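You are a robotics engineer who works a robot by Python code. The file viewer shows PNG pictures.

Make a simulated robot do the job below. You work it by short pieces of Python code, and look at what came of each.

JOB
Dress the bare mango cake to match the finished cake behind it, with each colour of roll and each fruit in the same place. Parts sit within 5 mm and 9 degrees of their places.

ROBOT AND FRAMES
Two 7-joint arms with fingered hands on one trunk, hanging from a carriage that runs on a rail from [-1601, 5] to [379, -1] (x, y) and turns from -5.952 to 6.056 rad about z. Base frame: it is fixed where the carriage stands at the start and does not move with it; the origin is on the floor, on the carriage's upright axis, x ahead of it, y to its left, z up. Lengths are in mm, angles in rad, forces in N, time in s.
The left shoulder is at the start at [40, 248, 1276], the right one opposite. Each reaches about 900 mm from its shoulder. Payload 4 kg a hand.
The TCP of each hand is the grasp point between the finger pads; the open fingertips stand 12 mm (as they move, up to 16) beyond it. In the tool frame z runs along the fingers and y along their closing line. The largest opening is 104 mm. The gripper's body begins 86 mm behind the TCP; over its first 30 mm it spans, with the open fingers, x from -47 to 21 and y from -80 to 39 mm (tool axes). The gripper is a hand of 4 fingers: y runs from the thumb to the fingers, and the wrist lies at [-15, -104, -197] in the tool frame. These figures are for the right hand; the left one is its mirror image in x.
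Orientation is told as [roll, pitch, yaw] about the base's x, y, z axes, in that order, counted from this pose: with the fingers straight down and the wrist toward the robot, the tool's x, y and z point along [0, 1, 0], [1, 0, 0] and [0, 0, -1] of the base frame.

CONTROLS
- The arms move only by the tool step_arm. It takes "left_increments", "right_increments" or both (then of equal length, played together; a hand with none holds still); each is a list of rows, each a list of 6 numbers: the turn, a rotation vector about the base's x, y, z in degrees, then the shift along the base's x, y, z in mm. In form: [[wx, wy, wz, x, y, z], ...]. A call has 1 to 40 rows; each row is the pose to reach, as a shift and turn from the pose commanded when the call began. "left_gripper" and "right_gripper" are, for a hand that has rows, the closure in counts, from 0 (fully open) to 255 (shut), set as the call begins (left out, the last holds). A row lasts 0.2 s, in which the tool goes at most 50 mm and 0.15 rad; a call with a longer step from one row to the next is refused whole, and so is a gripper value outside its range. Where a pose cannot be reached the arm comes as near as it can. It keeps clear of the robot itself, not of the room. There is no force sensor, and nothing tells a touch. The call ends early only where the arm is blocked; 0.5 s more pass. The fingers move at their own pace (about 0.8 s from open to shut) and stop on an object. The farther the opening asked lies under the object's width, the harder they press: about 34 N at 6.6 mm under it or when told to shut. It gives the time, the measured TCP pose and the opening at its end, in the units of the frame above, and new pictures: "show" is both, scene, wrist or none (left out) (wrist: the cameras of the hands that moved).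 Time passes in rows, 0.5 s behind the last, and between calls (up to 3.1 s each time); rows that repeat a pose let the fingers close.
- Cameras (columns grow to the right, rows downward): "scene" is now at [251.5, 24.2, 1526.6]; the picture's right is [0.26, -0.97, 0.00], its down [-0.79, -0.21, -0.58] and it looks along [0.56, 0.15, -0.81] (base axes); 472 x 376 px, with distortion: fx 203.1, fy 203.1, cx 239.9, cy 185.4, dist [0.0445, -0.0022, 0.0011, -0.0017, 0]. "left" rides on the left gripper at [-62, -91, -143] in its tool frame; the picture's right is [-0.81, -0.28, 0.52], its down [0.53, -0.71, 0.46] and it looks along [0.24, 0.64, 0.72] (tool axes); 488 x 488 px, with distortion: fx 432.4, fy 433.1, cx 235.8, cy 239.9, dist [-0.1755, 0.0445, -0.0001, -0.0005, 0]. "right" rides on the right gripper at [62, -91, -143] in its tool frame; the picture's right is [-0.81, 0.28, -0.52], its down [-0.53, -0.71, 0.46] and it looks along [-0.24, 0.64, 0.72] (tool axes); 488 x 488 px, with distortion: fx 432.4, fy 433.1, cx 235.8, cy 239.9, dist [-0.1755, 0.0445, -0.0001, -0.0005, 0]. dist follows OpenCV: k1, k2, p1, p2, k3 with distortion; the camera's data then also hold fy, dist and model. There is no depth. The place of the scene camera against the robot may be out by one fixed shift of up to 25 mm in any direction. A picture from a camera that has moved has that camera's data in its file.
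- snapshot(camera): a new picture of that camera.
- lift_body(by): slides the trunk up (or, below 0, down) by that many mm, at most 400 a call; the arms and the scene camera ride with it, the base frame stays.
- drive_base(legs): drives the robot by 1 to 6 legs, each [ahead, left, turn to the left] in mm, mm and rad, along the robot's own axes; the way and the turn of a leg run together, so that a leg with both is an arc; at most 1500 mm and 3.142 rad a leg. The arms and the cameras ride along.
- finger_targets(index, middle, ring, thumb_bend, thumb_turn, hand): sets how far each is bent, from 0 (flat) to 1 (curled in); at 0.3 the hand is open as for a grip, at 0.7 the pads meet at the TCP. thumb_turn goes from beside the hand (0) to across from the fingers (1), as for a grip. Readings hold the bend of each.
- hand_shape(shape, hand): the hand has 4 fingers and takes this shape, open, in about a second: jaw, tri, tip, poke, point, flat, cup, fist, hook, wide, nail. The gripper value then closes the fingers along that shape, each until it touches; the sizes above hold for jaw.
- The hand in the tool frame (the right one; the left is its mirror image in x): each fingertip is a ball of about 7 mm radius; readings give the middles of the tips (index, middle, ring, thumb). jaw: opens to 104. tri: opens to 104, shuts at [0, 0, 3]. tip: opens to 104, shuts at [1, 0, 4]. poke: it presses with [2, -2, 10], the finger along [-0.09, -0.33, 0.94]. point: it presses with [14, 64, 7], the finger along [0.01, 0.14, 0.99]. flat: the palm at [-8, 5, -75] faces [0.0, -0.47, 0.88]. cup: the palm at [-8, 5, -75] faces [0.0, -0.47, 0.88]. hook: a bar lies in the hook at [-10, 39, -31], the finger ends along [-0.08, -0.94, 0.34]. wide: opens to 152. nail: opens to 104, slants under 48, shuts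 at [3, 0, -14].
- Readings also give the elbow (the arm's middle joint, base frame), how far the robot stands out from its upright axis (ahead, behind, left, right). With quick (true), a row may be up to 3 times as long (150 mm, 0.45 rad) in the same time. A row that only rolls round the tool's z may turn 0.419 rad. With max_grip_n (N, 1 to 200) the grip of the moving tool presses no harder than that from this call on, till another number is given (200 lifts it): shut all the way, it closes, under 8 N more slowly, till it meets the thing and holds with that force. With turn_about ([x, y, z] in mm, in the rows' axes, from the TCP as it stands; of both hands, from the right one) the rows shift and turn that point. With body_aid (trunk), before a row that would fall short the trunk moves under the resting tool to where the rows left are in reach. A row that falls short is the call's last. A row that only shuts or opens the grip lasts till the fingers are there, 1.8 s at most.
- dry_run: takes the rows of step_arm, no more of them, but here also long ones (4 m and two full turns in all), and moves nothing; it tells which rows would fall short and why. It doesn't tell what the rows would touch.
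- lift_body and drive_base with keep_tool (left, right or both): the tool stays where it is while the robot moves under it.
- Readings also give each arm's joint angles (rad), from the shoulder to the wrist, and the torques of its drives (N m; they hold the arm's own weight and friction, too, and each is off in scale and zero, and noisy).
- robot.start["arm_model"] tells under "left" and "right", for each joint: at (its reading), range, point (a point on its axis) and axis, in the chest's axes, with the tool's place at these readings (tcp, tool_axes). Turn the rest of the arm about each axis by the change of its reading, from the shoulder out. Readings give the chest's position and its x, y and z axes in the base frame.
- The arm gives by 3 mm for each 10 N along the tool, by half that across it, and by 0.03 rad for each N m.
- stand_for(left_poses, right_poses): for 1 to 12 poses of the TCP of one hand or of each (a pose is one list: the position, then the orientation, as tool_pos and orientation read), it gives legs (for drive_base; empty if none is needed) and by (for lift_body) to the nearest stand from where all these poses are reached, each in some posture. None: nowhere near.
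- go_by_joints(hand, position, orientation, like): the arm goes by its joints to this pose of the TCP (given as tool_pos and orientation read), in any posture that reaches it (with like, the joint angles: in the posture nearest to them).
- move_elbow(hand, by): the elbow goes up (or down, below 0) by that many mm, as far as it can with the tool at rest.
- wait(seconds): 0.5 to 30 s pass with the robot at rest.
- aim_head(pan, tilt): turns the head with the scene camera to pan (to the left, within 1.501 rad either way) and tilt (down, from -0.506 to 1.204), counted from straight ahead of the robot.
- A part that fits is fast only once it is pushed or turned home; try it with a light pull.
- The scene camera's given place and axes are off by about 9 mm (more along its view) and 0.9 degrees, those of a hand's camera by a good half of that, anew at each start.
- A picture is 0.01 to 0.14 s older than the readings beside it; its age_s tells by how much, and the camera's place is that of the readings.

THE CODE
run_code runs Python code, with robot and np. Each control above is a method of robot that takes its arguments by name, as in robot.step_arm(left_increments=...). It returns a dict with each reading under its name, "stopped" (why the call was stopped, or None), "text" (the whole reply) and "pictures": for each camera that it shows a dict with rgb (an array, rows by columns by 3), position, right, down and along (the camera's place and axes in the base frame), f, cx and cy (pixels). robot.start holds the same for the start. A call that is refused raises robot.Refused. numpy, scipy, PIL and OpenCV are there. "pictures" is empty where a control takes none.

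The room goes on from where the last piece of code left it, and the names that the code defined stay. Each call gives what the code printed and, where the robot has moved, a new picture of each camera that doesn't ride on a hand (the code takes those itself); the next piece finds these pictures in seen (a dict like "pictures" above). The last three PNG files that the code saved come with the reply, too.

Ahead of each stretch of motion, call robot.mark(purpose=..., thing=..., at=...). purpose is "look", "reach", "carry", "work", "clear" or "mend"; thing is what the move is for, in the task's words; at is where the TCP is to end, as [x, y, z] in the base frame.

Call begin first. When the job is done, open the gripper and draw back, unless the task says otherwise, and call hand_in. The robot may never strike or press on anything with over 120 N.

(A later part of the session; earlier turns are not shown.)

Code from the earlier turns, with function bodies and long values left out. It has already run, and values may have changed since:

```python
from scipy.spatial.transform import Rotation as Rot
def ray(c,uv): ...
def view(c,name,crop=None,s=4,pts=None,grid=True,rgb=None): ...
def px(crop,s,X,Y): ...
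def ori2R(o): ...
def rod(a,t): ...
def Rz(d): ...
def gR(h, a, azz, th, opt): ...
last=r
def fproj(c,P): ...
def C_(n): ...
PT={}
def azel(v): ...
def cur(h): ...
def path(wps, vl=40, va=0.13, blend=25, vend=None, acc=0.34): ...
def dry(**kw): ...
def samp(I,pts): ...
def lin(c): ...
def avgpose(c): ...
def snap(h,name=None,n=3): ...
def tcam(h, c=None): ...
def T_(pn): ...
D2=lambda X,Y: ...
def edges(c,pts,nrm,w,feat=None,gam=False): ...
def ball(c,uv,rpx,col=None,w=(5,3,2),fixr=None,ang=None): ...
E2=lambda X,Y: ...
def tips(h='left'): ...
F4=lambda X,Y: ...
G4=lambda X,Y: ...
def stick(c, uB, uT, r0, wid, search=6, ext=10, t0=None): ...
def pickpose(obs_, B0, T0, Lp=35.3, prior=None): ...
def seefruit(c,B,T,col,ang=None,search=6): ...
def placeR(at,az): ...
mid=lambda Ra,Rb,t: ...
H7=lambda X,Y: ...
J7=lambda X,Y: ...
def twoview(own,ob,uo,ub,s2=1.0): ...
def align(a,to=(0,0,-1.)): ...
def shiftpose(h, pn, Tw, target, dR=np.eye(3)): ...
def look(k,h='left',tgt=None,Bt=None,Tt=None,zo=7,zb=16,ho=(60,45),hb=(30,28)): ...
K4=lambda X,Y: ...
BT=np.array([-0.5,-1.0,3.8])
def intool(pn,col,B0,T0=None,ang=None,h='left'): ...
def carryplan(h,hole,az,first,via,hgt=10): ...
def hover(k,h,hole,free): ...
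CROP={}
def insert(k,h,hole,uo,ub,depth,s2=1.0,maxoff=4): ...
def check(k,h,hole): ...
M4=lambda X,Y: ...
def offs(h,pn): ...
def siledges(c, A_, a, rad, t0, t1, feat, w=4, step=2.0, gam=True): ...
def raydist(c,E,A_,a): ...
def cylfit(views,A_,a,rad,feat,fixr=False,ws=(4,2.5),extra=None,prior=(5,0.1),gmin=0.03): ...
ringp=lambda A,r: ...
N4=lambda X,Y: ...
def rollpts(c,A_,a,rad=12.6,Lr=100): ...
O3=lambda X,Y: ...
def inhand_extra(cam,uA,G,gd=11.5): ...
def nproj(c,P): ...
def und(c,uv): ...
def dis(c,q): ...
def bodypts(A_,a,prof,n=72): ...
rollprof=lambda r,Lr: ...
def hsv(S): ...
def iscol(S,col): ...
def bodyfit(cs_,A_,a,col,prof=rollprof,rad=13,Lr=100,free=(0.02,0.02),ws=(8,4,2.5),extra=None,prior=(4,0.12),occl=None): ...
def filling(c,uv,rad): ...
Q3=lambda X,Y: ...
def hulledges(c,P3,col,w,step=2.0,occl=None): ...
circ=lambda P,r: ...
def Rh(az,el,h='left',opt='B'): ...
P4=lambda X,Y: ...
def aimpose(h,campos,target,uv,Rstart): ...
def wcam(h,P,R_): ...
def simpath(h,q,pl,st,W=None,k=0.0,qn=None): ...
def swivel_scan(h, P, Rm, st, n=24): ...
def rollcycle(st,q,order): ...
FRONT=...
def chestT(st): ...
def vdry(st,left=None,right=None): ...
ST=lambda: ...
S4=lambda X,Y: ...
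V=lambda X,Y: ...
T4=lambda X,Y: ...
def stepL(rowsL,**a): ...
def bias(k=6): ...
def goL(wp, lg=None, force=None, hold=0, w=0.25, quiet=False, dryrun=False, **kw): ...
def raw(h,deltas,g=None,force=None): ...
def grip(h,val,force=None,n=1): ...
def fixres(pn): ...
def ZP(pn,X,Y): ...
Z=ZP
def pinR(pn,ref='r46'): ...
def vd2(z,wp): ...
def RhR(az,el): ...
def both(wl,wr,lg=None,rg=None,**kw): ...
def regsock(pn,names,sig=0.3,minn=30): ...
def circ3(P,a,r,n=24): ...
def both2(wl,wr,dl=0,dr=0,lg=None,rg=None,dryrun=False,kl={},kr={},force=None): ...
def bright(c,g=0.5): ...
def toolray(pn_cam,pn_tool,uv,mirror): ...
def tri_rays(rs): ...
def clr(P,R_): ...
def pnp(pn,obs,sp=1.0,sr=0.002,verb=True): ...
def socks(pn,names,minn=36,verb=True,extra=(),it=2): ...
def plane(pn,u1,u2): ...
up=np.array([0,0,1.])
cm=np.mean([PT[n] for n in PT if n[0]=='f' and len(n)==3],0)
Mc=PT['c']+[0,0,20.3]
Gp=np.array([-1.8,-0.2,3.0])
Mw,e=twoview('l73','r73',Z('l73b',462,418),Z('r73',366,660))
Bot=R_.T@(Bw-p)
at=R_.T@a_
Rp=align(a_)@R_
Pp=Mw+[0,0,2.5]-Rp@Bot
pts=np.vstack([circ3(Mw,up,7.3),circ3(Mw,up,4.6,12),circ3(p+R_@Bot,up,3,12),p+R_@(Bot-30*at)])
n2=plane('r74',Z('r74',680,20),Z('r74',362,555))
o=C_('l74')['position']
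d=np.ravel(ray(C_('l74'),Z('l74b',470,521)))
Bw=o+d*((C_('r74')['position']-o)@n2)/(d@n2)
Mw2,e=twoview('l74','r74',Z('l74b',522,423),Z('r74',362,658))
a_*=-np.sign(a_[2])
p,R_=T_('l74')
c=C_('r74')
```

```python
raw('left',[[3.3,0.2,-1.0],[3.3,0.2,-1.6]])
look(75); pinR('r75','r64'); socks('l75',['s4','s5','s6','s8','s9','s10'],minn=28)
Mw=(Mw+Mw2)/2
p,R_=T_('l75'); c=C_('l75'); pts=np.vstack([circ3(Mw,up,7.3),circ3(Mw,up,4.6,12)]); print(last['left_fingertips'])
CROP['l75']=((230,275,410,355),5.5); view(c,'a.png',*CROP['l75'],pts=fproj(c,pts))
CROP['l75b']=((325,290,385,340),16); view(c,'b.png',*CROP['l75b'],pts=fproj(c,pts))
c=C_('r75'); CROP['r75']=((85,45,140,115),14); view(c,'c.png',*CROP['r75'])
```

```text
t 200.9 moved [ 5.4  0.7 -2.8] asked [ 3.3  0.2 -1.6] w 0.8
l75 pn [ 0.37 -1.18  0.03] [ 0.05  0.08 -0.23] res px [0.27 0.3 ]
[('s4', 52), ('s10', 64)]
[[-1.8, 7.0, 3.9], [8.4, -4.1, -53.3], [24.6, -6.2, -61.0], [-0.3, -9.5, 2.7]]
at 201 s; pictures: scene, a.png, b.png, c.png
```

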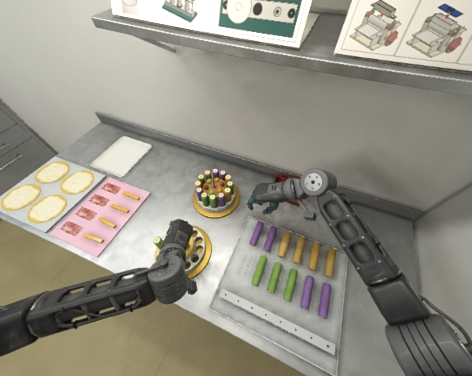

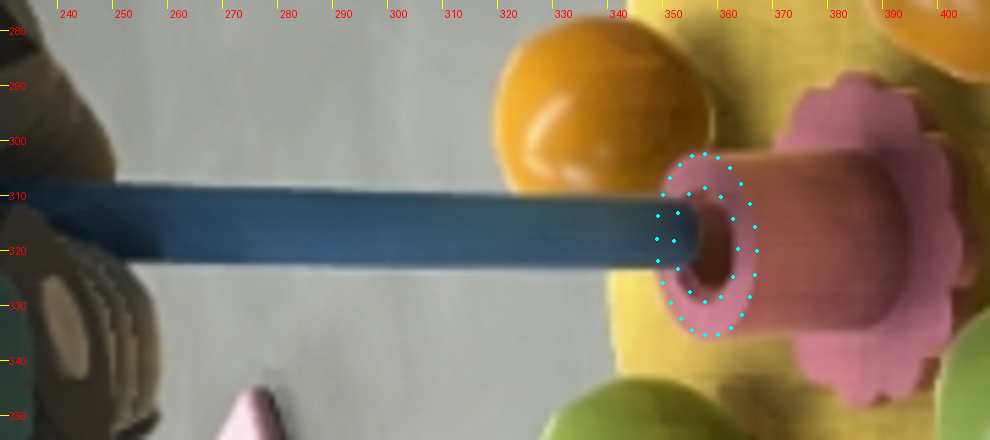

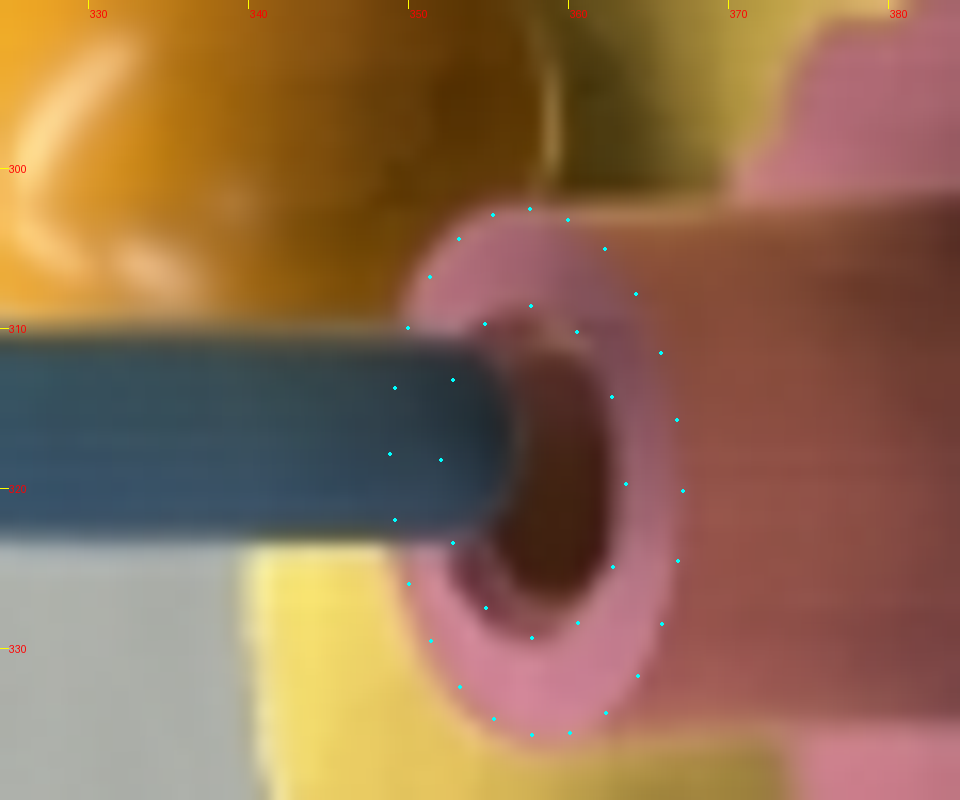

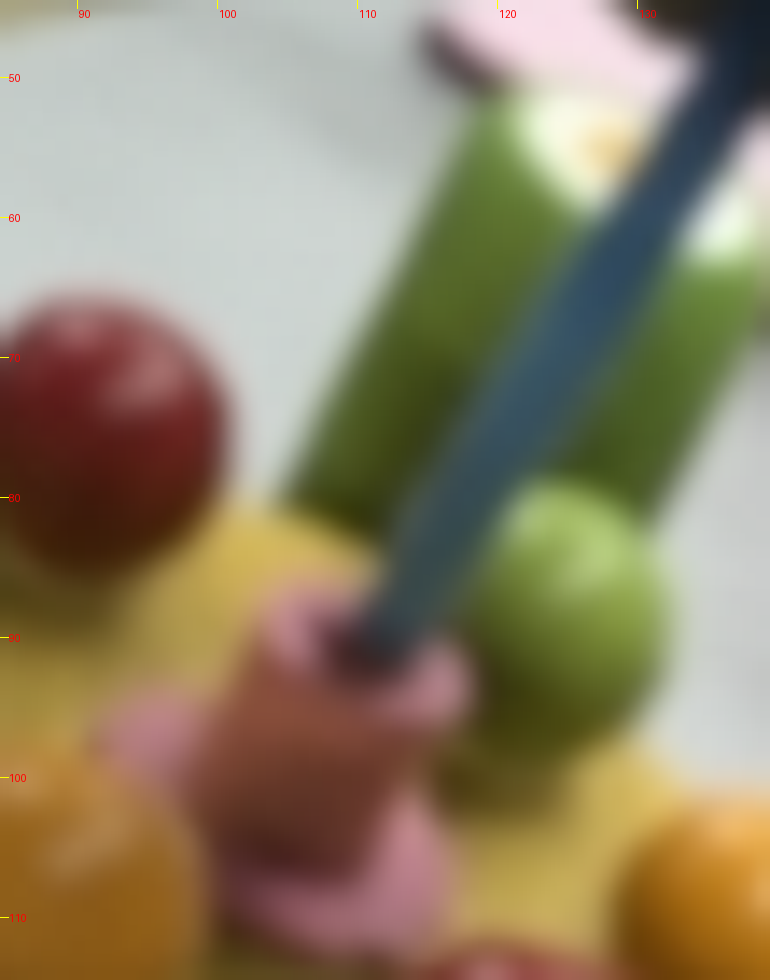

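```python
n2=plane('r75',Z('r75',742,40),Z('r75',402,615)); o=C_('l75')['position']; d=np.ravel(ray(C_('l75'),Z('l75b',468,438))); Bw=o+d*((C_('r75')['position']-o)@n2)/(d@n2)
Mw2,e=twoview('l75','r75',Z('l75b',534,478),Z('r75',362,658)); D=Bw-Mw2; print(D,e)
a_=np.cross(plane('l75',Z('l75',140,222),Z('l75',640,233)),n2); a_/=np.linalg.norm(a_); a_*=-np.sign(a_[2]); print(a_)
if np.hypot(D[0],D[1])<2.5:
    k=0.85; hz=D[2]; cx_=-k*D[:2]; up_=a_[:2]*45
    raw('left',[list(cx_)+[-0.3],list(cx_)+[-(hz+0.5)],list(cx_+0.1*up_)+[-(hz+3)],list(cx_+0.3*up_)+[-(hz+6.5)],list(cx_+0.55*up_)+[-(hz+10)],list(cx_+0.7*up_)+[-(hz+12)]])
    look(76); pinR('r76','r64'); socks('l76',['s4','s5','s6','s8','s9','s10'],minn=28)
    c=C_('l76'); view(c,'a.png',(200,260,400,370),5,pts=fproj(c,[Mw,Mw+[0,0,40]])); c=C_('r76'); view(c,'c.png',(70,30,160,125),10,pts=fproj(c,[Mw,Mw+[0,0,40]])); print(last['left_fingertips'])
```

```text
[ 1.1  -0.47  1.98] [ 0.11 -0.03  0.19 -0.17]
[-0.05  0.01 -1.  ]
t 202.4 moved [ -2.5   0.6 -11.7] asked [ -2.48   0.66 -13.98] w 0.8
l76 pn [-0.02 -1.33 -0.42] [ 0.03  0.08 -0.21] res px [0.18 0.11 0.56 0.14]
[('s4', 53), ('s5', 30), ('s9', 34), ('s10', 62)]
[[-1.8, 7.0, 3.9], [8.4, -4.1, -53.3], [24.6, -6.2, -61.0], [-0.3, -9.5, 2.7]]
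at 202 s; pictures: scene, a.png, c.png
```

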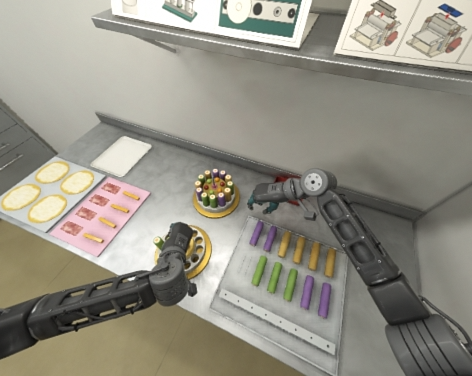

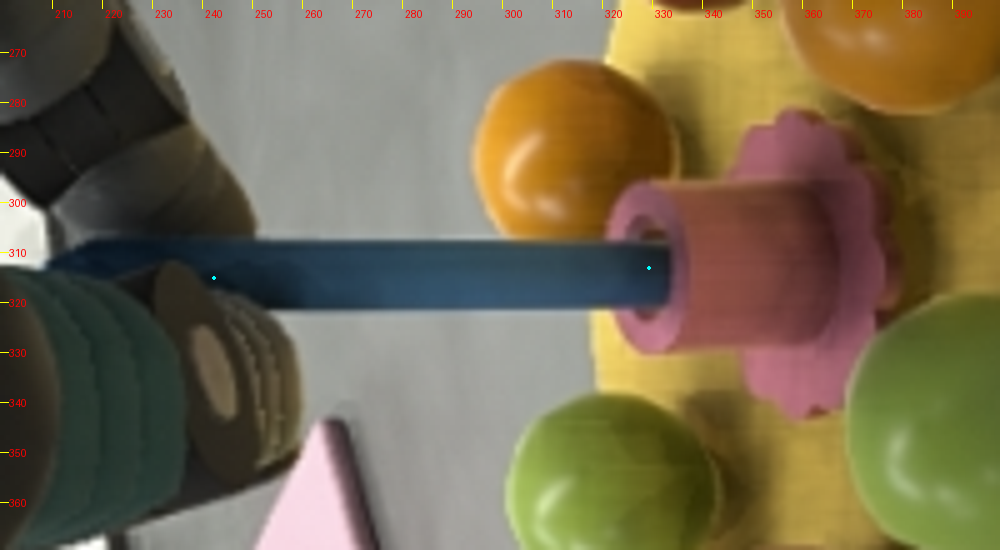

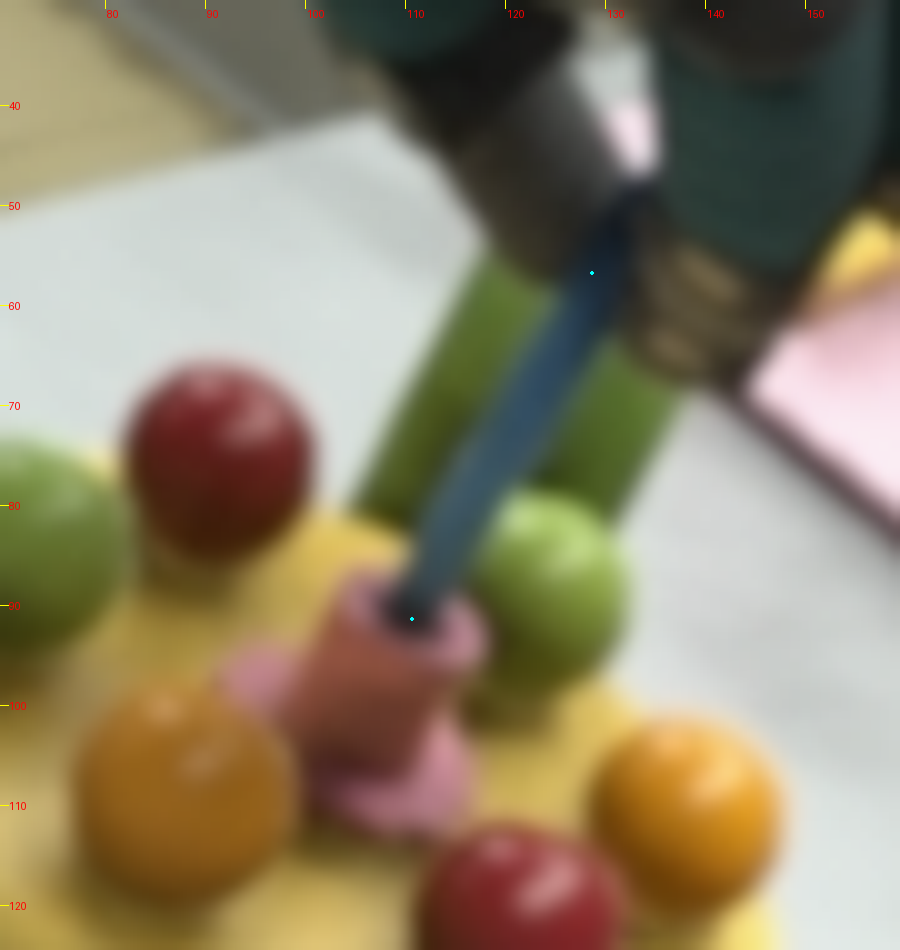

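```python
raw('left',[[0,0,-2.5],[0,0,-4.5]])
robot.mark(purpose='clear',thing='blue candle',at=[float(v) for v in cur('left')[0]])
grip('left',185)
look(77); pinR('r77','r64'); socks('l77',['s4','s5','s6','s8','s9','s10'],minn=28)
c=C_('l77'); CROP['l77']=((180,260,390,370),4.7); view(c,'a.png',*CROP['l77'],pts=fproj(c,[Mw,Mw+[0,0,40]]),rgb=bright(c,0.8)); c=C_('r77'); CROP['r77']=((70,30,160,125),10); view(c,'c.png',*CROP['r77'],pts=fproj(c,[Mw,Mw+[0,0,40]]))
view(C_('l77'),'b.png',None,2)
def zon(pn,uv,xy):
    o=C_(pn)['position']; d=np.ravel(ray(C_(pn),np.array(uv,float))); return o+d*((np.array(xy)[:2]-o[:2])@d[:2])/(d[:2]@d[:2])
print('model candle cone tip',zon('l61',px((250,0),9,307,105),cm), zon('l65',np.array([147.5,122.5]),cm))
```

```text
t 203.0 moved [-0.8  0.5 -4.6] asked [ 0.   0.  -4.5] w 0.9
t 204.3 w 29.5 [[-0.3, 20.9, 4.1], [9.2, -3.6, -47.9], [24.8, -7.3, -55.2], [0.5, -21.6, 3.6]]
l77 pn [ 0.44 -1.13 -0.34] [ 0.02  0.05 -0.18] res px [0.13 0.13 0.37 0.1 ]
[('s4', 53), ('s5', 32), ('s9', 38), ('s10', 63)]
model candle cone tip [1012.82  351.23 1014.02] [1013.59  348.72 1013.11]
at 204 s; pictures: scene, a.png, c.png, b.png
```

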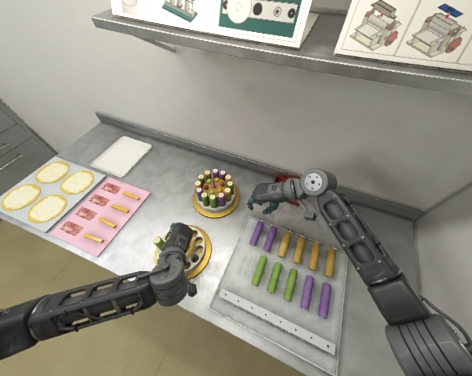

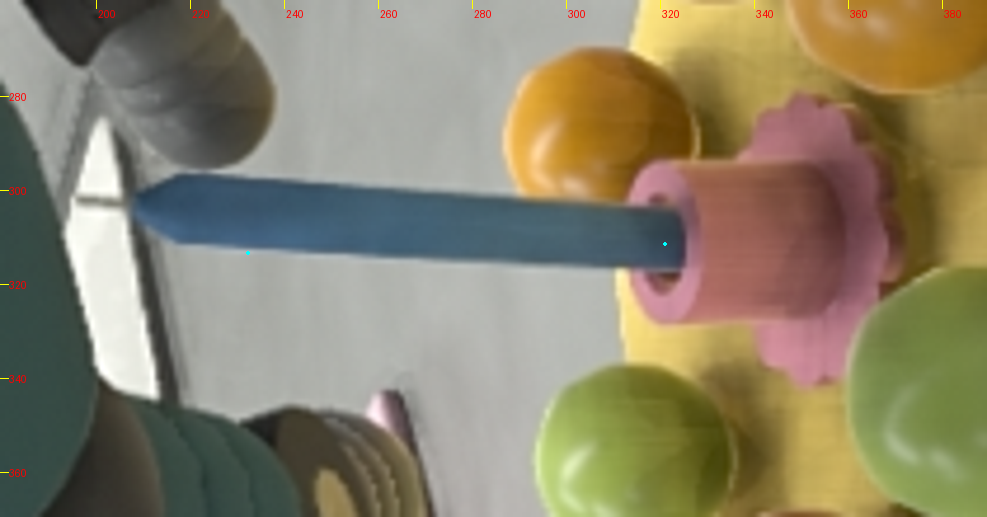

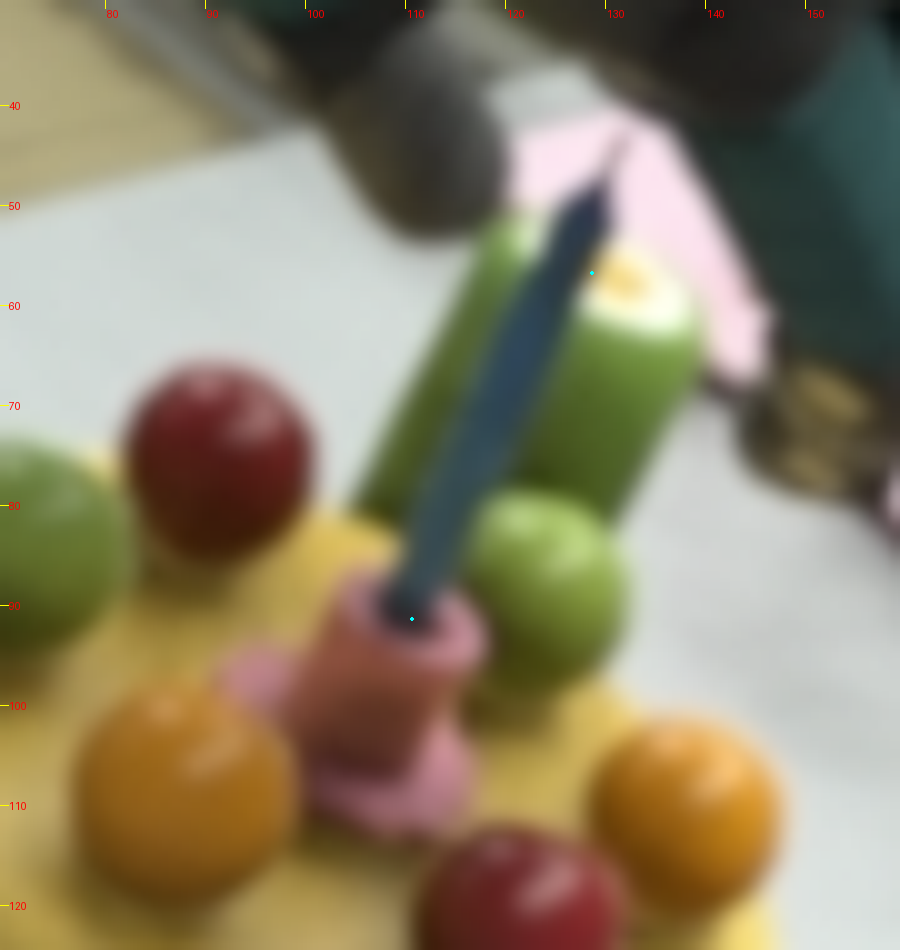

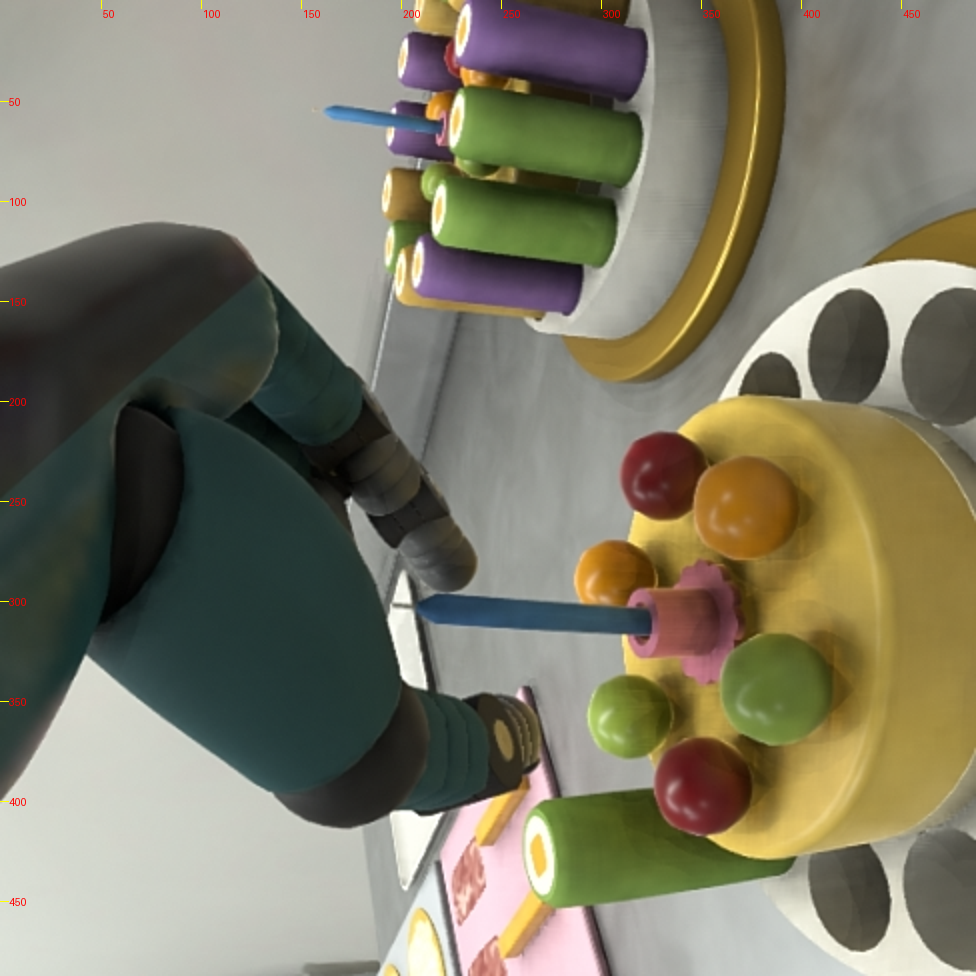

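```python
Ct,e=twoview('l77','r77',Z('l77',133,204),Z('r77',601,177)); print(Ct,e,Ct-PT['c'])
Cm,e=twoview('l77','r77',Z('l77',665,238),Z('r77',408,612)); print(Cm-PT['c'],e,azel(Ct-Cm))
a_=np.cross(plane('l77',Z('l77',200,209),Z('l77',620,236)),plane('r77',Z('r77',575,230),Z('r77',425,565))); a_/=np.linalg.norm(a_); a_*=np.sign(a_[2]); print(azel(a_))
print(tips('left')-Ct)
```

```text
[ 749.31  347.9  1013.22] [ 0.06 -0.02  0.08 -0.13] [ 0.7  -6.8  70.99]
[ 0.92 -0.65 20.09] [-0.15  0.05 -0.23  0.25] [-92.1, 83.1, 51.3]
[-91.7, 83.1, 1.0]
[[ 22.17  14.58 -13.3 ]
 [ -7.33 -12.94  28.72]
 [-12.22  -6.36  44.32]
 [-20.2   16.44 -16.26]]
at 204 s; pictures: none, as the robot has not moved
```

```python
def caps(a,b,r,n=4): return [(np.array(a,float)+(np.array(b,float)-a)*t,r) for t in np.linspace(0,1,n)]
def disc(cn,r,n=8): return [(np.array(cn,float)+[0,(r-1)*np.cos(t),(r-1)*np.sin(t)],1.0) for t in np.linspace(0,2*np.pi,n,endpoint=False)]
def handmodel(yi,yt):
    di=yi-21.1; dt=yt+22.8
    iT=(-0.3,yi,4); iD=(-4,25.5+.85*di,-16.5); iP=(-7,32+.7*di,-39.5); iB=(-10,32,-75)
    tT=(0,yt,2.8); tI=(1,-33+.95*dt,-16); tM=(1,-45+.6*dt,-45); tB=(1,-45,-85)
    S=caps(iT,iD,7)+caps(iD,iP,8)+caps(iP,iB,9)+disc(np.add(iD,[-9,0,0]),7)+disc(np.add(iP,[-9,0,0]),8)+disc(np.add(iD,[9,0,0]),7)
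    S+=caps(tT,tI,8.5)+caps(tI,tM,11)+caps(tM,tB,16)+disc(np.add(tI,[9.5,0,0]),8.5)+disc(np.add(tI,[-9.5,0,0]),8.5)
    for x0,xp,tp in((9,11,(9,-4,-48)),(27,31,(25,-7,-56))):
        P_=(xp,28,-37); D_=(x0,1,-33 if x0<10 else -39); S+=caps(P_,(xp+2,30,-75),9)+caps(P_,D_,8)+caps(D_,tp,7)+disc(np.add(P_,[9,0,0]),8)+disc(np.add(D_,[9,0,0]),7)
    for y in(-65,-40,-15,10,28):
        for z in(-85,-105,-125): S+=[(np.array([x,y,z-0.15*max(0,-y)]),13) for x in(-11,12,34)]
    S+=[(np.array([-62,-91,-143.]),28),(np.array([15,-104,-197.]),50),(np.array([15,-70,-150.]),45)]
    return np.array([s[0] for s in S]),np.array([s[1] for s in S])
HMc=handmodel(16.5,-19.5); HMo=handmodel(24,-25.5)
FILLED={3}
def dcyl(W,xy,r,top):
    dr=np.hypot(W[:,0]-xy[0],W[:,1]-xy[1])-r; dz=W[:,2]-top; return np.where((dr>0)&(dz>0),np.hypot(dr,dz),np.maximum(dr,dz))
def dseg(W,a,b):
    a=np.array(a,float); d=np.array(b)-a; t=np.clip((W-a)@d/(d@d),0,1); return np.linalg.norm(W-a-t[:,None]*d,axis=1)
def obst(W,rr,filled,tray=None):
    D={'s%d'%j:dcyl(W,PT['s%d'%j],14,973) for j in filled}
    for j in range(6): D['k%d'%j]=np.linalg.norm(W-PT['k%d'%j]-[0,0,10.5],axis=1)-10
    D['candle']=dseg(W,(749.5,354,950),(749.3,347.5,1018))-3; D['tier']=dcyl(W,PT['c'],48,942.2); D['ring']=dcyl(W,PT['c'],88,904.2)
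    D['model']=dcyl(W,(1013,351),81,973); D['mcandle']=dcyl(W,(1013,351),4,1019); D['table']=W[:,2]-869
    for n in tray or []: x,y=FRONT[n]; D[n]=dseg(W,(x+8,y,882),(x+91,y,882))-13.5
    k=min(D,key=lambda k:(D[k]-rr).min()); return (D[k]-rr).min(),k
def hclear(P,R_,filled,HM=None,tray=None):
    out=[obst(P+H[0]@R_.T,H[1],filled,tray) for H in([HM] if HM else[HMc,HMo])]; return min(out)
atR=np.array([0.70,0.01,0.71]); atR/=np.linalg.norm(atR); GR=np.array([-0.7,-1.9,3.3])
order=[9,8,7,6,5,4,10,11,0,1,2]; f={3}
for j in order:
    s=''
    for az in range(200,385,10):
        Rp=placeR(atR,az); cl_,k=hclear(PT['s%d'%j]*[1,1,0]+[0,0,961.5+11]-Rp@GR,Rp,f)
        if cl_>1: s+=' %d:%.0f%s'%(az,cl_,k)
    print('s%d'%j,s); f=f|{j}
```

```text
s9  200:5k4 210:4k4 270:4candle 350:5candle 360:9k3 370:7k4 380:5k4
s8  320:4s9 330:4k4 340:4k4 350:5k4 360:8k4 370:11k4 380:12s9
s7  290:4s8 300:8s8 310:7k3 320:5k3 330:4k3 340:4k3 350:6k3 360:8k3 370:5s8 380:1s8
s6  260:4s7 270:4k3 280:4k3 290:5k3 300:8k3 310:11k3 320:12s7 330:9s7 340:5s7 350:1s7
s5  280:4s3 290:6k2 300:8k2 310:5s6 320:1s6
s4  200:3s3 210:2s3 220:1s3 230:1s3 240:2s3 250:3s3
s10  200:5k5 210:4k5 220:4k5 230:5k5 240:7k5
s11  200:4s10 210:8s10 220:11s10 230:13k5 240:10k5 250:7k5 260:5k5 270:4k5 280:4candle
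s0  230:4s11 240:8s11 250:7k0 260:5k0 270:4k0 280:4k0 290:5k0 300:7k0 310:5candle
s1  260:4s0 270:8s0 280:7s3 290:8s3 300:10k0 310:7k0 320:5k0 330:4k0
s2  340:3s3 350:3s3 360:2s3
at 204 s; pictures: none, as the robot has not moved
```

```python
RgR=gR('left',[1,0,0],None,46,'A')
def rvec(Ra,Rb,sgn=+1):
    rv=Rot.from_matrix(Rb@Ra.T).as_rotvec(); n=np.linalg.norm(rv)
    if n>2.3 and rv[2]*sgn<0: rv=rv*(1-2*np.pi/n)
    return rv
def Rt(Ra,Rb,t,sgn=+1): return Rot.from_rotvec(rvec(Ra,Rb,sgn)*t).as_matrix()@Ra
def pickP(n): return np.array([FRONT[n][0]+11.5,FRONT[n][1],881.8])-RgR@BT
def sockP(j,Rp,hb,at=None,G=None):
    # TCP pose with the roll's bottom hb over the socket's top
    G=GR if G is None else G; return PT['s%d'%j]+[0,0,hb+87.3]-Rp@G
def rollclear(P,R_,filled,tray):
    W=P+(GR+np.arange(-3,80,8)[:,None]*atR)@R_.T; return obst(W,np.full(len(W),13.5),filled,tray)
def pathcheck(pl,filled,tray,held,HM=None,skip=(2,1)):
    out=[]
    for P,R_ in pl[skip[0]:len(pl)-skip[1]]:
        out.append(hclear(P,R_,filled,HM or (HMc if held else HMo),tray)+('hand',))
        if held: out.append(rollclear(P,R_,filled,tray)+('roll',))
    return [(round(o[0],1),)+o[1:] for o in(min(x for x in out if x[2]==k) for k in(('hand','roll') if held else('hand',)))]
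AZ={9:205,8:362,7:305,6:305,5:295,4:245,10:230,11:225,0:240,1:285,2:345}
def carry_wp(P0,R0_,j,Rp,hb=8,high=None,side=None,G=None):
    Pp=sockP(j,Rp,hb,G=G); ph=np.radians(17.4+30*j); o=np.array([np.cos(ph),np.sin(ph),0]); zt=1075
    wp=[(P0+[0,0,22],R0_)]
    if j in(8,9,10,7,11):
        E=Pp+o*55+[0,0,22]; M=(P0+E)/2; M[2]=1010
        wp+=[(P0*0.88+0.12*E*[1,1,0]+[0,0,0.12*P0[2]+80],Rt(R0_,Rp,0.2)),(M,Rt(R0_,Rp,0.6)),(E,Rp),(Pp+o*6+[0,0,10],Rp),(Pp,Rp)]
    else:
        V=np.array({0:(830,300),1:(825,320),2:(810,340),6:(690,270),5:(685,285),4:(688,310)}[j]+(zt,),float)
        M=(P0+V)/2; M[2]=1035
        wp+=[(P0*0.88+0.12*V*[1,1,0]+[0,0,0.12*P0[2]+80],Rt(R0_,Rp,0.2)),(M,Rt(R0_,Rp,0.55)),(V,Rt(R0_,Rp,0.92)),(Pp*[1,1,0]+o*3+[0,0,zt],Rp),(Pp+[0,0,35],Rp),(Pp,Rp)]
    return wp
def back_wp(P0,R0_,n,sgn=-1):
    Pg=pickP(n); A_=Pg+[-14,0,42]; U=P0*[1,1,0]+[0,0,max(P0[2]+35,1020)]; M=(U+A_)/2; M[2]=1030
    return [(U,R0_),(U*0.75+0.25*A_*[1,1,0]+[0,0,0.25*U[2]+15],Rt(R0_,RgR,0.25,sgn)),(M,Rt(R0_,RgR,0.6,sgn)),(A_+[-12,0,35],Rt(R0_,RgR,0.97,sgn)),(A_,RgR),(Pg,RgR)]
def simall(seq,z):
    st=(368.1,0.1224,z); q=np.array(last['left_joint angles']); prev=cur('left'); f=set(FILLED); tray=[n for n in FRONT if n not in TAKEN]
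    q=simpath('left',q,[prev]*3,st)[-1][0]
    for n,j in seq:
        pl=path([prev]+back_wp(*prev,n),vl=48,va=.145,acc=1); s1=simpath('left',q,pl,st); q=s1[-1][0]; tray.remove(n); c1=pathcheck(pl,f,tray,False)
        Rp=placeR(atR,AZ[j]); wp=carry_wp(pickP(n),RgR,j,Rp); prev=(sockP(j,Rp,-20),Rp); pl2=path([(pickP(n),RgR)]+wp,vl=48,va=.145,acc=1); s2=simpath('left',q,pl2+[prev],st); q=s2[-1][0]
        print(n,'s%d'%j,'rows',len(pl),len(pl2),'err %.0f %.0f'%(max(s[2] for s in s1),max(s[2] for s in s2)),'qpick',np.round(s1[-1][0],1),'qplace',np.round(q,1),'elb',np.round(s2[-1][1]),c1,pathcheck(pl2,f,tray,True)); f.add(j)
TAKEN=set()
SEQ=[('Y3',9),('P5',8),('G2',7),('G3',6),('P6',5),('Y4',4),('G4',10),('Y5',11),('P1',0),('P2',1),('Y6',2)]
simall(SEQ,1376.5)
```

```text
Y3 s9 rows 13 13 err 0 0 qpick [ 0.7  0.5 -1.4  1.6  0.3 -0.4 -0.5] qplace [ 0.9  0.9 -1.3  1.2  2.3 -1.4 -0.9] elb [ 542.  500. 1244.] [(np.float64(23.5), 'Y4', 'hand')] [(np.float64(41.4), 'candle', 'hand'), (np.float64(20.9), 'ring', 'roll')]
P5 s8 rows 14 24 err 0 0 qpick [ 0.6  0.3 -1.6  1.7 -0.2 -0.7 -0. ] qplace [-0.5  0.2 -0.4  2.2 -0.9 -1.4  2.3] elb [ 255.  300. 1078.] [(np.float64(23.3), 'P6', 'hand')] [(np.float64(33.0), 'G4', 'hand'), (np.float64(21.0), 'ring', 'roll')]
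G2 s7 rows 24 19 err 0 3 qpick [ 0.6  0.8 -1.6  2.  -0.1 -0.5 -0.1] qplace [-0.8  1.1 -0.   2.3 -0.2 -0.5  2.2] elb [ 256.  529. 1256.] [(np.float64(24.1), 'G3', 'hand')] [(np.float64(39.2), 's8', 'hand'), (np.float64(21.0), 'ring', 'roll')]
G3 s6 rows 20 20 err 0 33 qpick [ 0.5  0.6 -1.5  1.9 -0.1 -0.6 -0.2] qplace [-1.   0.8  0.2  2.3  0.3 -0.4  1.5] elb [ 193.  476. 1228.] [(np.float64(23.4), 'G4', 'hand')] [(np.float64(40.6), 'candle', 'hand'), (np.float64(6.8), 's7', 'roll')]
P6 s5 rows 20 19 err 0 17 qpick [ 0.4  0.1 -1.5  1.6 -0.2 -0.7 -0.2] qplace [-1.   1.   0.3  2.2  1.2 -0.2  0.6] elb [ 213.  506. 1258.] [(np.float64(36.0), 'table', 'hand')] [(np.float64(48.7), 'candle', 'hand'), (np.float64(6.8), 's6', 'roll')]
Y4 s4 rows 19 16 err 0 0 qpick [ 0.6  0.3 -1.3  1.5  0.3 -0.5 -0.7] qplace [ 0.1  1.3 -0.6  1.6  2.5 -0.9 -0.8] elb [ 370.  565. 1288.] [(np.float64(23.2), 'candle', 'hand')] [(np.float64(46.8), 'candle', 'hand'), (np.float64(2.4), 's8', 'roll')]
G4 s10 rows 16 14 err 0 0 qpick [ 0.2  0.4 -1.2  1.8  0.  -0.6 -0.6] qplace [ 0.4  0.8 -0.5  1.3  1.9 -1.3 -0.5] elb [ 469.  487. 1171.] [(np.float64(18.9), 'candle', 'hand')] [(np.float64(40.0), 's9', 'hand'), (np.float64(20.9), 'ring', 'roll')]
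Y5 s11 rows 15 14 err 0 0 qpick [ 0.5  0.1 -1.2  1.4  0.3 -0.5 -0.7] qplace [ 0.6  0.7 -0.6  1.1  1.9 -1.5 -0.7] elb [ 505.  476. 1178.] [(np.float64(23.1), 'Y6', 'hand')] [(np.float64(45.7), 's10', 'hand'), (np.float64(20.7), 'ring', 'roll')]
P1 s0 rows 15 16 err 0 0 qpick [ 0.3  0.6 -0.9  1.7  0.9 -0.5 -1.4] qplace [ 0.4  0.8 -0.4  1.2  1.9 -1.3 -0.5] elb [ 458.  491. 1171.] [(np.float64(22.6), 'P2', 'hand')] [(np.float64(50.0), 'candle', 'hand'), (np.float64(6.8), 's11', 'roll')]
P2 s1 rows 15 19 err 0 0 qpick [ 0.3  0.5 -0.9  1.6  0.7 -0.5 -1.2] qplace [-0.2  0.5  0.3  1.8  1.3 -1.   0.1] elb [ 321.  408. 1096.] [(np.float64(36.8), 'table', 'hand')] [(np.float64(48.8), 'candle', 'hand'), (np.float64(6.8), 's0', 'roll')]
Y6 s2 rows 19 23 err 0 0 qpick [ 0.4 -0.1 -1.1  1.2  0.2 -0.6 -0.8] qplace [-0.3 -0.4  0.4  2.2 -0.  -0.8  0.9] elb [ 316.  139. 1077.] [(np.float64(9.3), 'candle', 'hand')] [(np.float64(42.5), 'candle', 'hand'), (np.float64(6.8), 's1', 'roll')]
at 204 s; pictures: none, as the robot has not moved
```

```python
AZ.update({7:297,6:272,5:282,4:243,8:335})
simall(SEQ,1376.5)
p0,R0_=cur('right')
for P,yaw in(((800,-330,1060),40),((760,-320,1040),30),((820,-340,1080),50)):
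    Rk=Rz(yaw)@ori2R([0,-0.2,0]); wr=[(p0+[-20,-120,25],mid(p0*0+0 if False else R0_,Rk,0.25)),(np.array(P,float),Rk)]
    sim=simpath('right',last['right_joint angles'],path([cur('right')]+wr),ST()); print(P,yaw,sim[-1],min(s[1][1] for s in sim)); dry(right=wr)
```

```text
Y3 s9 rows 13 13 err 0 0 qpick [ 0.7  0.5 -1.4  1.6  0.3 -0.4 -0.5] qplace [ 0.9  0.9 -1.3  1.2  2.3 -1.4 -0.9] elb [ 542.  500. 1244.] [(np.float64(23.5), 'Y4', 'hand')] [(np.float64(41.4), 'candle', 'hand'), (np.float64(20.9), 'ring', 'roll')]
P5 s8 rows 14 22 err 0 0 qpick [ 0.6  0.3 -1.6  1.7 -0.2 -0.7 -0. ] qplace [-0.6  0.5 -0.2  2.3 -0.5 -1.   2.1] elb [ 227.  392. 1124.] [(np.float64(23.3), 'P6', 'hand')] [(np.float64(35.9), 'G4', 'hand'), (np.float64(20.7), 'ring', 'roll')]
G2 s7 rows 22 19 err 0 0 qpick [ 0.6  0.8 -1.5  2.  -0.1 -0.5 -0.1] qplace [-0.8  1.2  0.   2.2 -0.1 -0.3  2. ] elb [ 265.  537. 1267.] [(np.float64(23.8), 'G3', 'hand')] [(np.float64(37.9), 's8', 'hand'), (np.float64(20.5), 'ring', 'roll')]
G3 s6 rows 19 17 err 0 0 qpick [ 0.5  0.6 -1.5  1.9 -0.1 -0.6 -0.2] qplace [-0.3  1.6 -0.6  2.   0.4  0.2  1.6] elb [ 362.  577. 1367.] [(np.float64(23.8), 'G4', 'hand')] [(np.float64(38.8), 'candle', 'hand'), (np.float64(6.8), 's7', 'roll')]
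P6 s5 rows 17 18 err 0 0 qpick [ 0.6  0.1 -1.7  1.6 -0.2 -0.7  0. ] qplace [ 1.7  1.7 -2.5  2.   0.3  0.2  1.7] elb [ 309.  569. 1349.] [(np.float64(36.8), 'table', 'hand')] [(np.float64(45.7), 'candle', 'hand'), (np.float64(6.8), 's6', 'roll')]
Y4 s4 rows 18 16 err 0 0 qpick [ 1.3  0.2 -2.2  1.5 -0.3 -0.5  0.9] qplace [ 1.4  1.4 -2.1  1.6  2.8 -0.9 -1.1] elb [ 418.  573. 1344.] [(np.float64(21.7), 'candle', 'hand')] [(np.float64(46.5), 'candle', 'hand'), (np.float64(2.4), 's8', 'roll')]
G4 s10 rows 16 14 err 0 0 qpick [ 0.9  0.4 -1.9  1.8 -0.2 -0.7  0.3] qplace [ 1.2  1.  -1.8  1.3  2.6 -1.  -0.9] elb [ 522.  532. 1296.] [(np.float64(18.7), 'candle', 'hand')] [(np.float64(40.0), 's9', 'hand'), (np.float64(20.9), 'ring', 'roll')]
Y5 s11 rows 15 14 err 0 0 qpick [ 1.   0.1 -1.8  1.4  0.  -0.5  0.2] qplace [ 1.3  0.9 -2.   1.1  2.8 -1.1 -1. ] elb [ 562.  512. 1312.] [(np.float64(23.1), 'Y6', 'hand')] [(np.float64(45.7), 's10', 'hand'), (np.float64(20.7), 'ring', 'roll')]
P1 s0 rows 15 16 err 1 0 qpick [ 1.3  0.6 -2.2  1.7  2.4  0.3 -2. ] qplace [ 1.3  1.1 -1.9  1.2  2.9 -1.  -1. ] elb [ 514.  540. 1313.] [(np.float64(22.6), 'P2', 'hand')] [(np.float64(50.0), 'candle', 'hand'), (np.float64(6.8), 's11', 'roll')]
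P2 s1 rows 15 19 err 0 40 qpick [ 1.5  0.3 -2.5  1.6  2.4  0.5 -1.7] qplace [ 0.4  1.4 -1.1  1.8  2.9 -0.2 -0.7] elb [ 378.  572. 1318.] [(np.float64(36.8), 'table', 'hand')] [(np.float64(48.8), 'candle', 'hand'), (np.float64(6.8), 's0', 'roll')]
Y6 s2 rows 19 23 err 0 0 qpick [ 0.9 -0.  -1.8  1.2  0.1 -0.5  0.1] qplace [-0.5  0.5  0.   2.2 -0.3 -0.9  2. ] elb [ 241.  403. 1123.] [(np.float64(9.3), 'candle', 'hand')] [(np.float64(42.5), 'candle', 'hand'), (np.float64(6.8), 's1', 'roll')]
(800, -330, 1060) 40 (array([ 0.5 ,  1.89, -1.13,  2.22,  2.27, -0.12, -0.92]), array([ 452.82, -559.01, 1448.96]), np.float64(2.7529096888360194e-07)) -559.0066304885007
15 rows: every row is in reach
right fingertips at the last pose, as now bent (base frame): [[816.0, -315.0, 1061.0], [794.0, -346.0, 1107.0], [801.0, -361.0, 1114.0], [782.0, -345.0, 1053.0]]
(760, -320, 1040) 30 (array([ 0.73,  1.92, -1.47,  2.38,  0.04, -0.17,  1.29]), array([ 424.89, -561.14, 1439.21]), np.float64(2.3817348091752413e-07)) -561.6864815694598
15 rows: every row is in reach
right fingertips at the last pose, as now bent (base frame): [[779.0, -308.0, 1041.0], [752.0, -335.0, 1087.0], [756.0, -351.0, 1094.0], [740.0, -332.0, 1033.0]]
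(820, -340, 1080) 50 (array([-0.76,  1.08,  0.63,  2.09,  1.7 , -0.89, -0.74]), array([ 398.16, -543.16, 1259.71]), np.float64(6.3168398013929885e-09)) -560.471868438891
15 rows: every row is in reach
right fingertips at the last pose, as now bent (base frame): [[833.0, -322.0, 1081.0], [817.0, -357.0, 1127.0], [827.0, -371.0, 1134.0], [805.0, -358.0, 1073.0]]
at 204 s; pictures: scene
```

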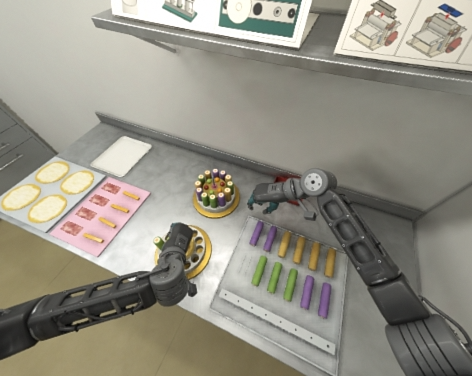

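```python
p0,R0_=cur('right'); out=[]
for P in((800,-330,1000),(860,-330,1020),(740,-330,990),(900,-330,1060),(680,-330,960)):
  for yaw in(-40,-20,0,20):
    for pit in(0,-25,-50):
        Rk=Rz(yaw)@rod(np.array([0,1.,0]),np.radians(pit))@ori2R([0,0,0]); wr=[(p0*0.6+np.array(P)*0.4+[40,0,10],mid(R0_,Rk,0.6)),(np.array(P,float),Rk)]
        sim=simpath('right',last['right_joint angles'],path([cur('right')]+wr,vl=50,va=.2,acc=1,blend=0),ST()); wrist=P+Rk@[-15,-104,-197]
        out.append((round(min(s[1][1] for s in sim)),P,yaw,pit,np.round(sim[-1][1]),np.round(wrist),np.round(sim[-1][0],2),round(max(s[2] for s in sim))))
for o in sorted(out,key=lambda o:-o[0]):
    if o[0]>-400 and o[-1]<2: print(o)
```

```text
(-359, (900, -330, 1060), -40, -50, array([ 374., -205., 1059.]), array([ 724., -202., 1107.]), array([-0.28, -0.14,  0.06,  2.08, -1.37, -0.75,  1.18]), 0)
(-361, (860, -330, 1020), -40, -50, array([ 331., -180., 1075.]), array([ 684., -202., 1067.]), array([-0.41, -0.24,  0.1 ,  2.08, -1.58, -0.63,  1.39]), 0)
(-365, (800, -330, 1000), -40, -50, array([ 275., -184., 1100.]), array([ 624., -202., 1047.]), array([-0.61, -0.25,  0.07,  2.14, -1.74, -0.63,  1.61]), 0)
(-367, (740, -330, 990), -40, -50, array([ 224., -209., 1133.]), array([ 564., -202., 1037.]), array([-0.81, -0.18,  0.  ,  2.19, -1.84, -0.72,  1.8 ]), 0)
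(-371, (680, -330, 960), -40, -50, array([ 190., -237., 1165.]), array([ 504., -202., 1007.]), array([-0.96, -0.1 , -0.05,  2.15, -1.96, -0.84,  2.04]), 0)
(-372, (900, -330, 1060), -20, -50, array([ 349., -188., 1068.]), array([ 690., -270., 1107.]), array([-0.35, -0.22,  0.28,  2.17, -0.51, -0.27,  0.4 ]), 0)
(-374, (860, -330, 1020), -20, -50, array([ 314., -162., 1086.]), array([ 650., -270., 1067.]), array([-0.47, -0.32,  0.33,  2.15, -0.45, -0.09,  0.33]), 0)
(-378, (800, -330, 1000), -20, -50, array([ 266., -148., 1116.]), array([ 590., -270., 1047.]), array([-0.65, -0.39,  0.33,  2.19, -0.4 ,  0.06,  0.31]), 0)
(-381, (740, -330, 990), -20, -50, array([ 219., -151., 1153.]), array([ 530., -270., 1037.]), array([-0.84, -0.4 ,  0.3 ,  2.23, -0.11,  0.2 ,  0.09]), 0)
(-385, (680, -330, 960), -20, -50, array([ 189., -153., 1186.]), array([ 470., -270., 1007.]), array([-0.99, -0.4 ,  0.3 ,  2.17, -0.06,  0.39,  0.09]), 0)
(-390, (860, -330, 1020), -40, -25, array([ 408., -390., 1088.]), array([ 714., -227., 1155.]), array([-0.27,  0.47, -0.14,  2.23, -0.58, -1.41,  1.17]), 0)
(-391, (900, -330, 1060), 0, -50, array([ 330., -339., 1085.]), array([ 682., -345., 1107.]), array([-0.48,  0.23,  0.29,  2.14,  0.28, -0.2 ,  0.05]), 0)
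(-392, (860, -330, 1020), 0, -50, array([ 291., -335., 1101.]), array([ 642., -345., 1067.]), array([-0.61,  0.21,  0.28,  2.12,  0.32, -0.04,  0.01]), 0)
(-396, (800, -330, 1000), 0, -50, array([ 240., -334., 1135.]), array([ 582., -345., 1047.]), array([-0.8 ,  0.19,  0.28,  2.16,  0.32,  0.12,  0.01]), 0)
(-396, (900, -330, 1060), -40, -25, array([ 462., -396., 1091.]), array([ 754., -227., 1195.]), array([-0.09,  0.52, -0.16,  2.19, -0.48, -1.5 ,  1.1 ]), 0)
(-397, (800, -330, 1000), -40, -25, array([ 345., -396., 1105.]), array([ 654., -227., 1135.]), array([-0.49,  0.46, -0.13,  2.33, -0.68, -1.35,  1.26]), 0)
at 204 s; pictures: none, as the robot has not moved
```

```python
out=[]
for P,yaw,pit in(((880,-330,1010),-15,-50),((880,-330,1000),-10,-60)):
  Rk=Rz(yaw)@rod(np.array([0,1.,0]),np.radians(pit))@ori2R([0,0,0])
  for V in((960,-20,1020),(1000,-40,1000),(940,0,990),(1000,0,1050)):
    for vy,vp in((20,-30),(0,-40),(-20,-40),(-30,-30),(40,-50),(10,-60)):
        Rv=Rz(vy)@rod(np.array([0,1.,0]),np.radians(vp))@ori2R([0,0,0]); wr=[(np.array(V,float),Rv),(np.array(P,float),Rk)]
        pl=path([cur('right')]+wr,vl=50,va=.2,acc=1); sim=simpath('right',last['right_joint angles'],pl,ST())
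        out.append((round(min(s[1][1] for s in sim)),P,yaw,pit,V,vy,vp,np.round(sim[-1][1]),np.round(sim[-1][0],2),round(max(s[2] for s in sim)),len(pl)))
for o in sorted(out,key=lambda o:-o[0])[:14]: print(o)
```

```text
(-325, (880, -330, 1010), -15, -50, (1000, 0, 1050), 0, -40, array([ 316., -238., 1074.]), array([-0.47, -0.08,  0.25,  2.08, -0.9 , -0.15,  0.94]), 0, 17)
(-325, (880, -330, 1000), -10, -60, (1000, 0, 1050), 0, -40, array([ 344., -158., 1076.]), array([-0.36, -0.34,  0.5 ,  1.94, -0.99,  0.36,  0.88]), 0, 17)
(-327, (880, -330, 1010), -15, -50, (1000, -40, 1000), -20, -40, array([ 314., -307., 1082.]), array([-0.51,  0.14,  0.14,  2.08, -1.19, -0.34,  1.38]), 0, 18)
(-329, (880, -330, 1010), -15, -50, (940, 0, 990), 0, -40, array([ 317., -233., 1074.]), array([-0.47, -0.1 ,  0.26,  2.08, -0.84, -0.14,  0.87]), 0, 16)
(-329, (880, -330, 1000), -10, -60, (940, 0, 990), 0, -40, array([ 343., -162., 1075.]), array([-0.36, -0.33,  0.49,  1.94, -0.96,  0.35,  0.86]), 0, 16)
(-331, (880, -330, 1010), -15, -50, (1000, 0, 1050), 10, -60, array([ 327., -190., 1075.]), array([-0.42, -0.23,  0.34,  2.08,  0.23, -0.09, -0.29]), 0, 16)
(-331, (880, -330, 1000), -10, -60, (1000, 0, 1050), 10, -60, array([ 315., -258., 1075.]), array([-0.48, -0.02,  0.26,  1.94,  0.3 ,  0.23, -0.19]), 0, 16)
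(-332, (880, -330, 1010), -15, -50, (1000, 0, 1050), 20, -30, array([ 318., -227., 1074.]), array([-0.46, -0.12,  0.27,  2.08, -0.75, -0.13,  0.77]), 0, 15)
(-332, (880, -330, 1000), -10, -60, (1000, 0, 1050), 20, -30, array([ 329., -196., 1073.]), array([-0.42, -0.22,  0.4 ,  1.94, -0.62,  0.27,  0.6 ]), 0, 15)
(-335, (880, -330, 1010), -15, -50, (960, -20, 1020), 0, -40, array([ 318., -227., 1074.]), array([-0.46, -0.12,  0.27,  2.08, -0.76, -0.13,  0.78]), 0, 16)
(-335, (880, -330, 1010), -15, -50, (1000, -40, 1000), 0, -40, array([ 320., -217., 1074.]), array([-0.45, -0.15,  0.29,  2.08, -0.58, -0.11,  0.58]), 0, 16)
(-335, (880, -330, 1000), -10, -60, (960, -20, 1020), 0, -40, array([ 335., -178., 1074.]), array([-0.39, -0.27,  0.44,  1.94, -0.82,  0.3 ,  0.76]), 0, 16)
(-335, (880, -330, 1000), -10, -60, (1000, -40, 1000), 0, -40, array([ 328., -197., 1073.]), array([-0.42, -0.21,  0.39,  1.94, -0.61,  0.26,  0.59]), 0, 16)
(-337, (880, -330, 1010), -15, -50, (940, 0, 990), 10, -60, array([ 328., -185., 1075.]), array([-0.42, -0.25,  0.35,  2.08,  0.36, -0.1 , -0.43]), 0, 16)
at 204 s; pictures: none, as the robot has not moved
```

```python
Ry=lambda d:rod(np.array([0,1.,0]),np.radians(d))
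wr=[(np.array([975,-10,1030.]),Ry(-40)@ori2R([0,0,0])),(np.array([880,-330,1010.]),Rz(-15)@Ry(-50)@ori2R([0,0,0]))]
pL,RL=cur('left'); n='Y3'; Pg=pickP(n); A_=Pg+[-14,0,42]
wl=[(pL+[0,0,48],RL),(np.array([770,250,1050.]),mid(RL,RgR,0.15)),(np.array([825,90,1010.]),mid(RL,RgR,0.75)),(A_+[-8,5,25],RgR),(A_,RgR),(Pg,RgR)]
pl=path([cur('left')]+wl,vend=0.12); print(len(pl),[ (np.round(hclear(P,R_,FILLED,handmodel(21,-22))[0],1)) for P,R_ in pl[:8]])
sim=simpath('left',last['left_joint angles'],pl,ST()); print(sim[-1],max(s[2] for s in sim))
for dl in(5,7,9): print(dl,both2(wl,wr,dl=dl,dryrun=True,kl=dict(vend=0.12)))
```

```text
21 [np.float64(14.1), np.float64(18.7), np.float64(24.2), np.float64(49.1), np.float64(81.2), np.float64(101.3), np.float64(114.3), np.float64(128.1)]
(array([ 0.73,  0.47, -1.47,  1.58,  0.3 , -0.4 , -0.41]), array([ 565.23,  393.62, 1151.4 ]), np.float64(1.3157325959858558e-09)) 1.2354233897946302e-07
26 rows ok
5 True
28 rows ok
7 True
30 rows ok
9 True
at 204 s; pictures: scene
```

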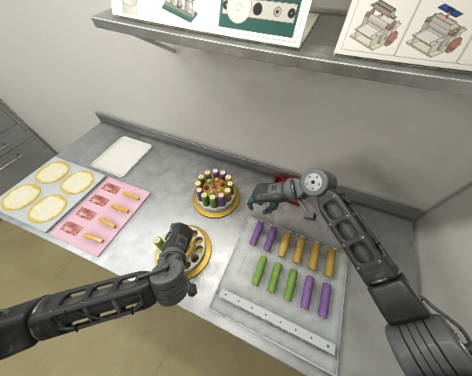

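```python
robot.mark(purpose='reach',thing='yellow roll',at=[float(v) for v in Pg])
both2(wl,wr,dl=5,kl=dict(vend=0.12),lg=155)
KK=[78]
def shot(h='left'):
    pn=h[0]+str(KK[0]); KK[0]+=1; snap(h,pn); return pn
def pickcheck(n,show=True):
    pn=shot(); c=C_(pn); p,R_=T_(pn); F=np.array([FRONT[n][0],FRONT[n][1],881.8]); u0=fproj(c,F)[0]
    u=filling(c,u0,18); d=np.ravel(ray(c,u)); Fm=c['position']+d*((F-c['position'])@d)
    err=(p+R_@BT)-(Fm+[11.5,0,0]); print(pn,'filling px',u,'pred',u0,'pinch - wanted',err,'by reading',p-pickP(n))
    if show: view(c,'a.png',(150,220,350,400),5,pts=np.vstack([fproj(c,np.vstack([circ3(Fm,np.array([1.,0,0]),11.5),circ3(Fm+[95,0,0],np.array([1.,0,0]),13.4),p+R_@BT])),u]))
    return err
err=pickcheck('Y3')
```

```text
STOPPED stopped in row 24 (right hand): the arm was blocked; the commanded pose is now the measured one
left [863.    8.4 919.9] [0.77, -0.001, -1.574] w 40.7 elbow [563.9, 407.4, 1159.6] q [0.742, 0.522, -1.457, 1.714, 0.314, -0.485, -0.403]
right [ 892.6 -288.  1014.5] [0.002, -0.852, -0.23] w 28.1 elbow [347.9, -376.0, 1095.5] q [-0.463, 0.4, -0.089, 2.096, -1.127, -0.625, 1.463]
t 210.2 chest z 1375.8 stopped stopped in row 24 (right hand): the arm was blocked; the commanded pose is now the measured one
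l78 filling px [312.76 311.77] pred [312.62 314.07] pinch - wanted [-10.61  -0.34  35.18] by reading [-11.23  -1.12  35.01]
at 210 s; pictures: scene, a.png
```

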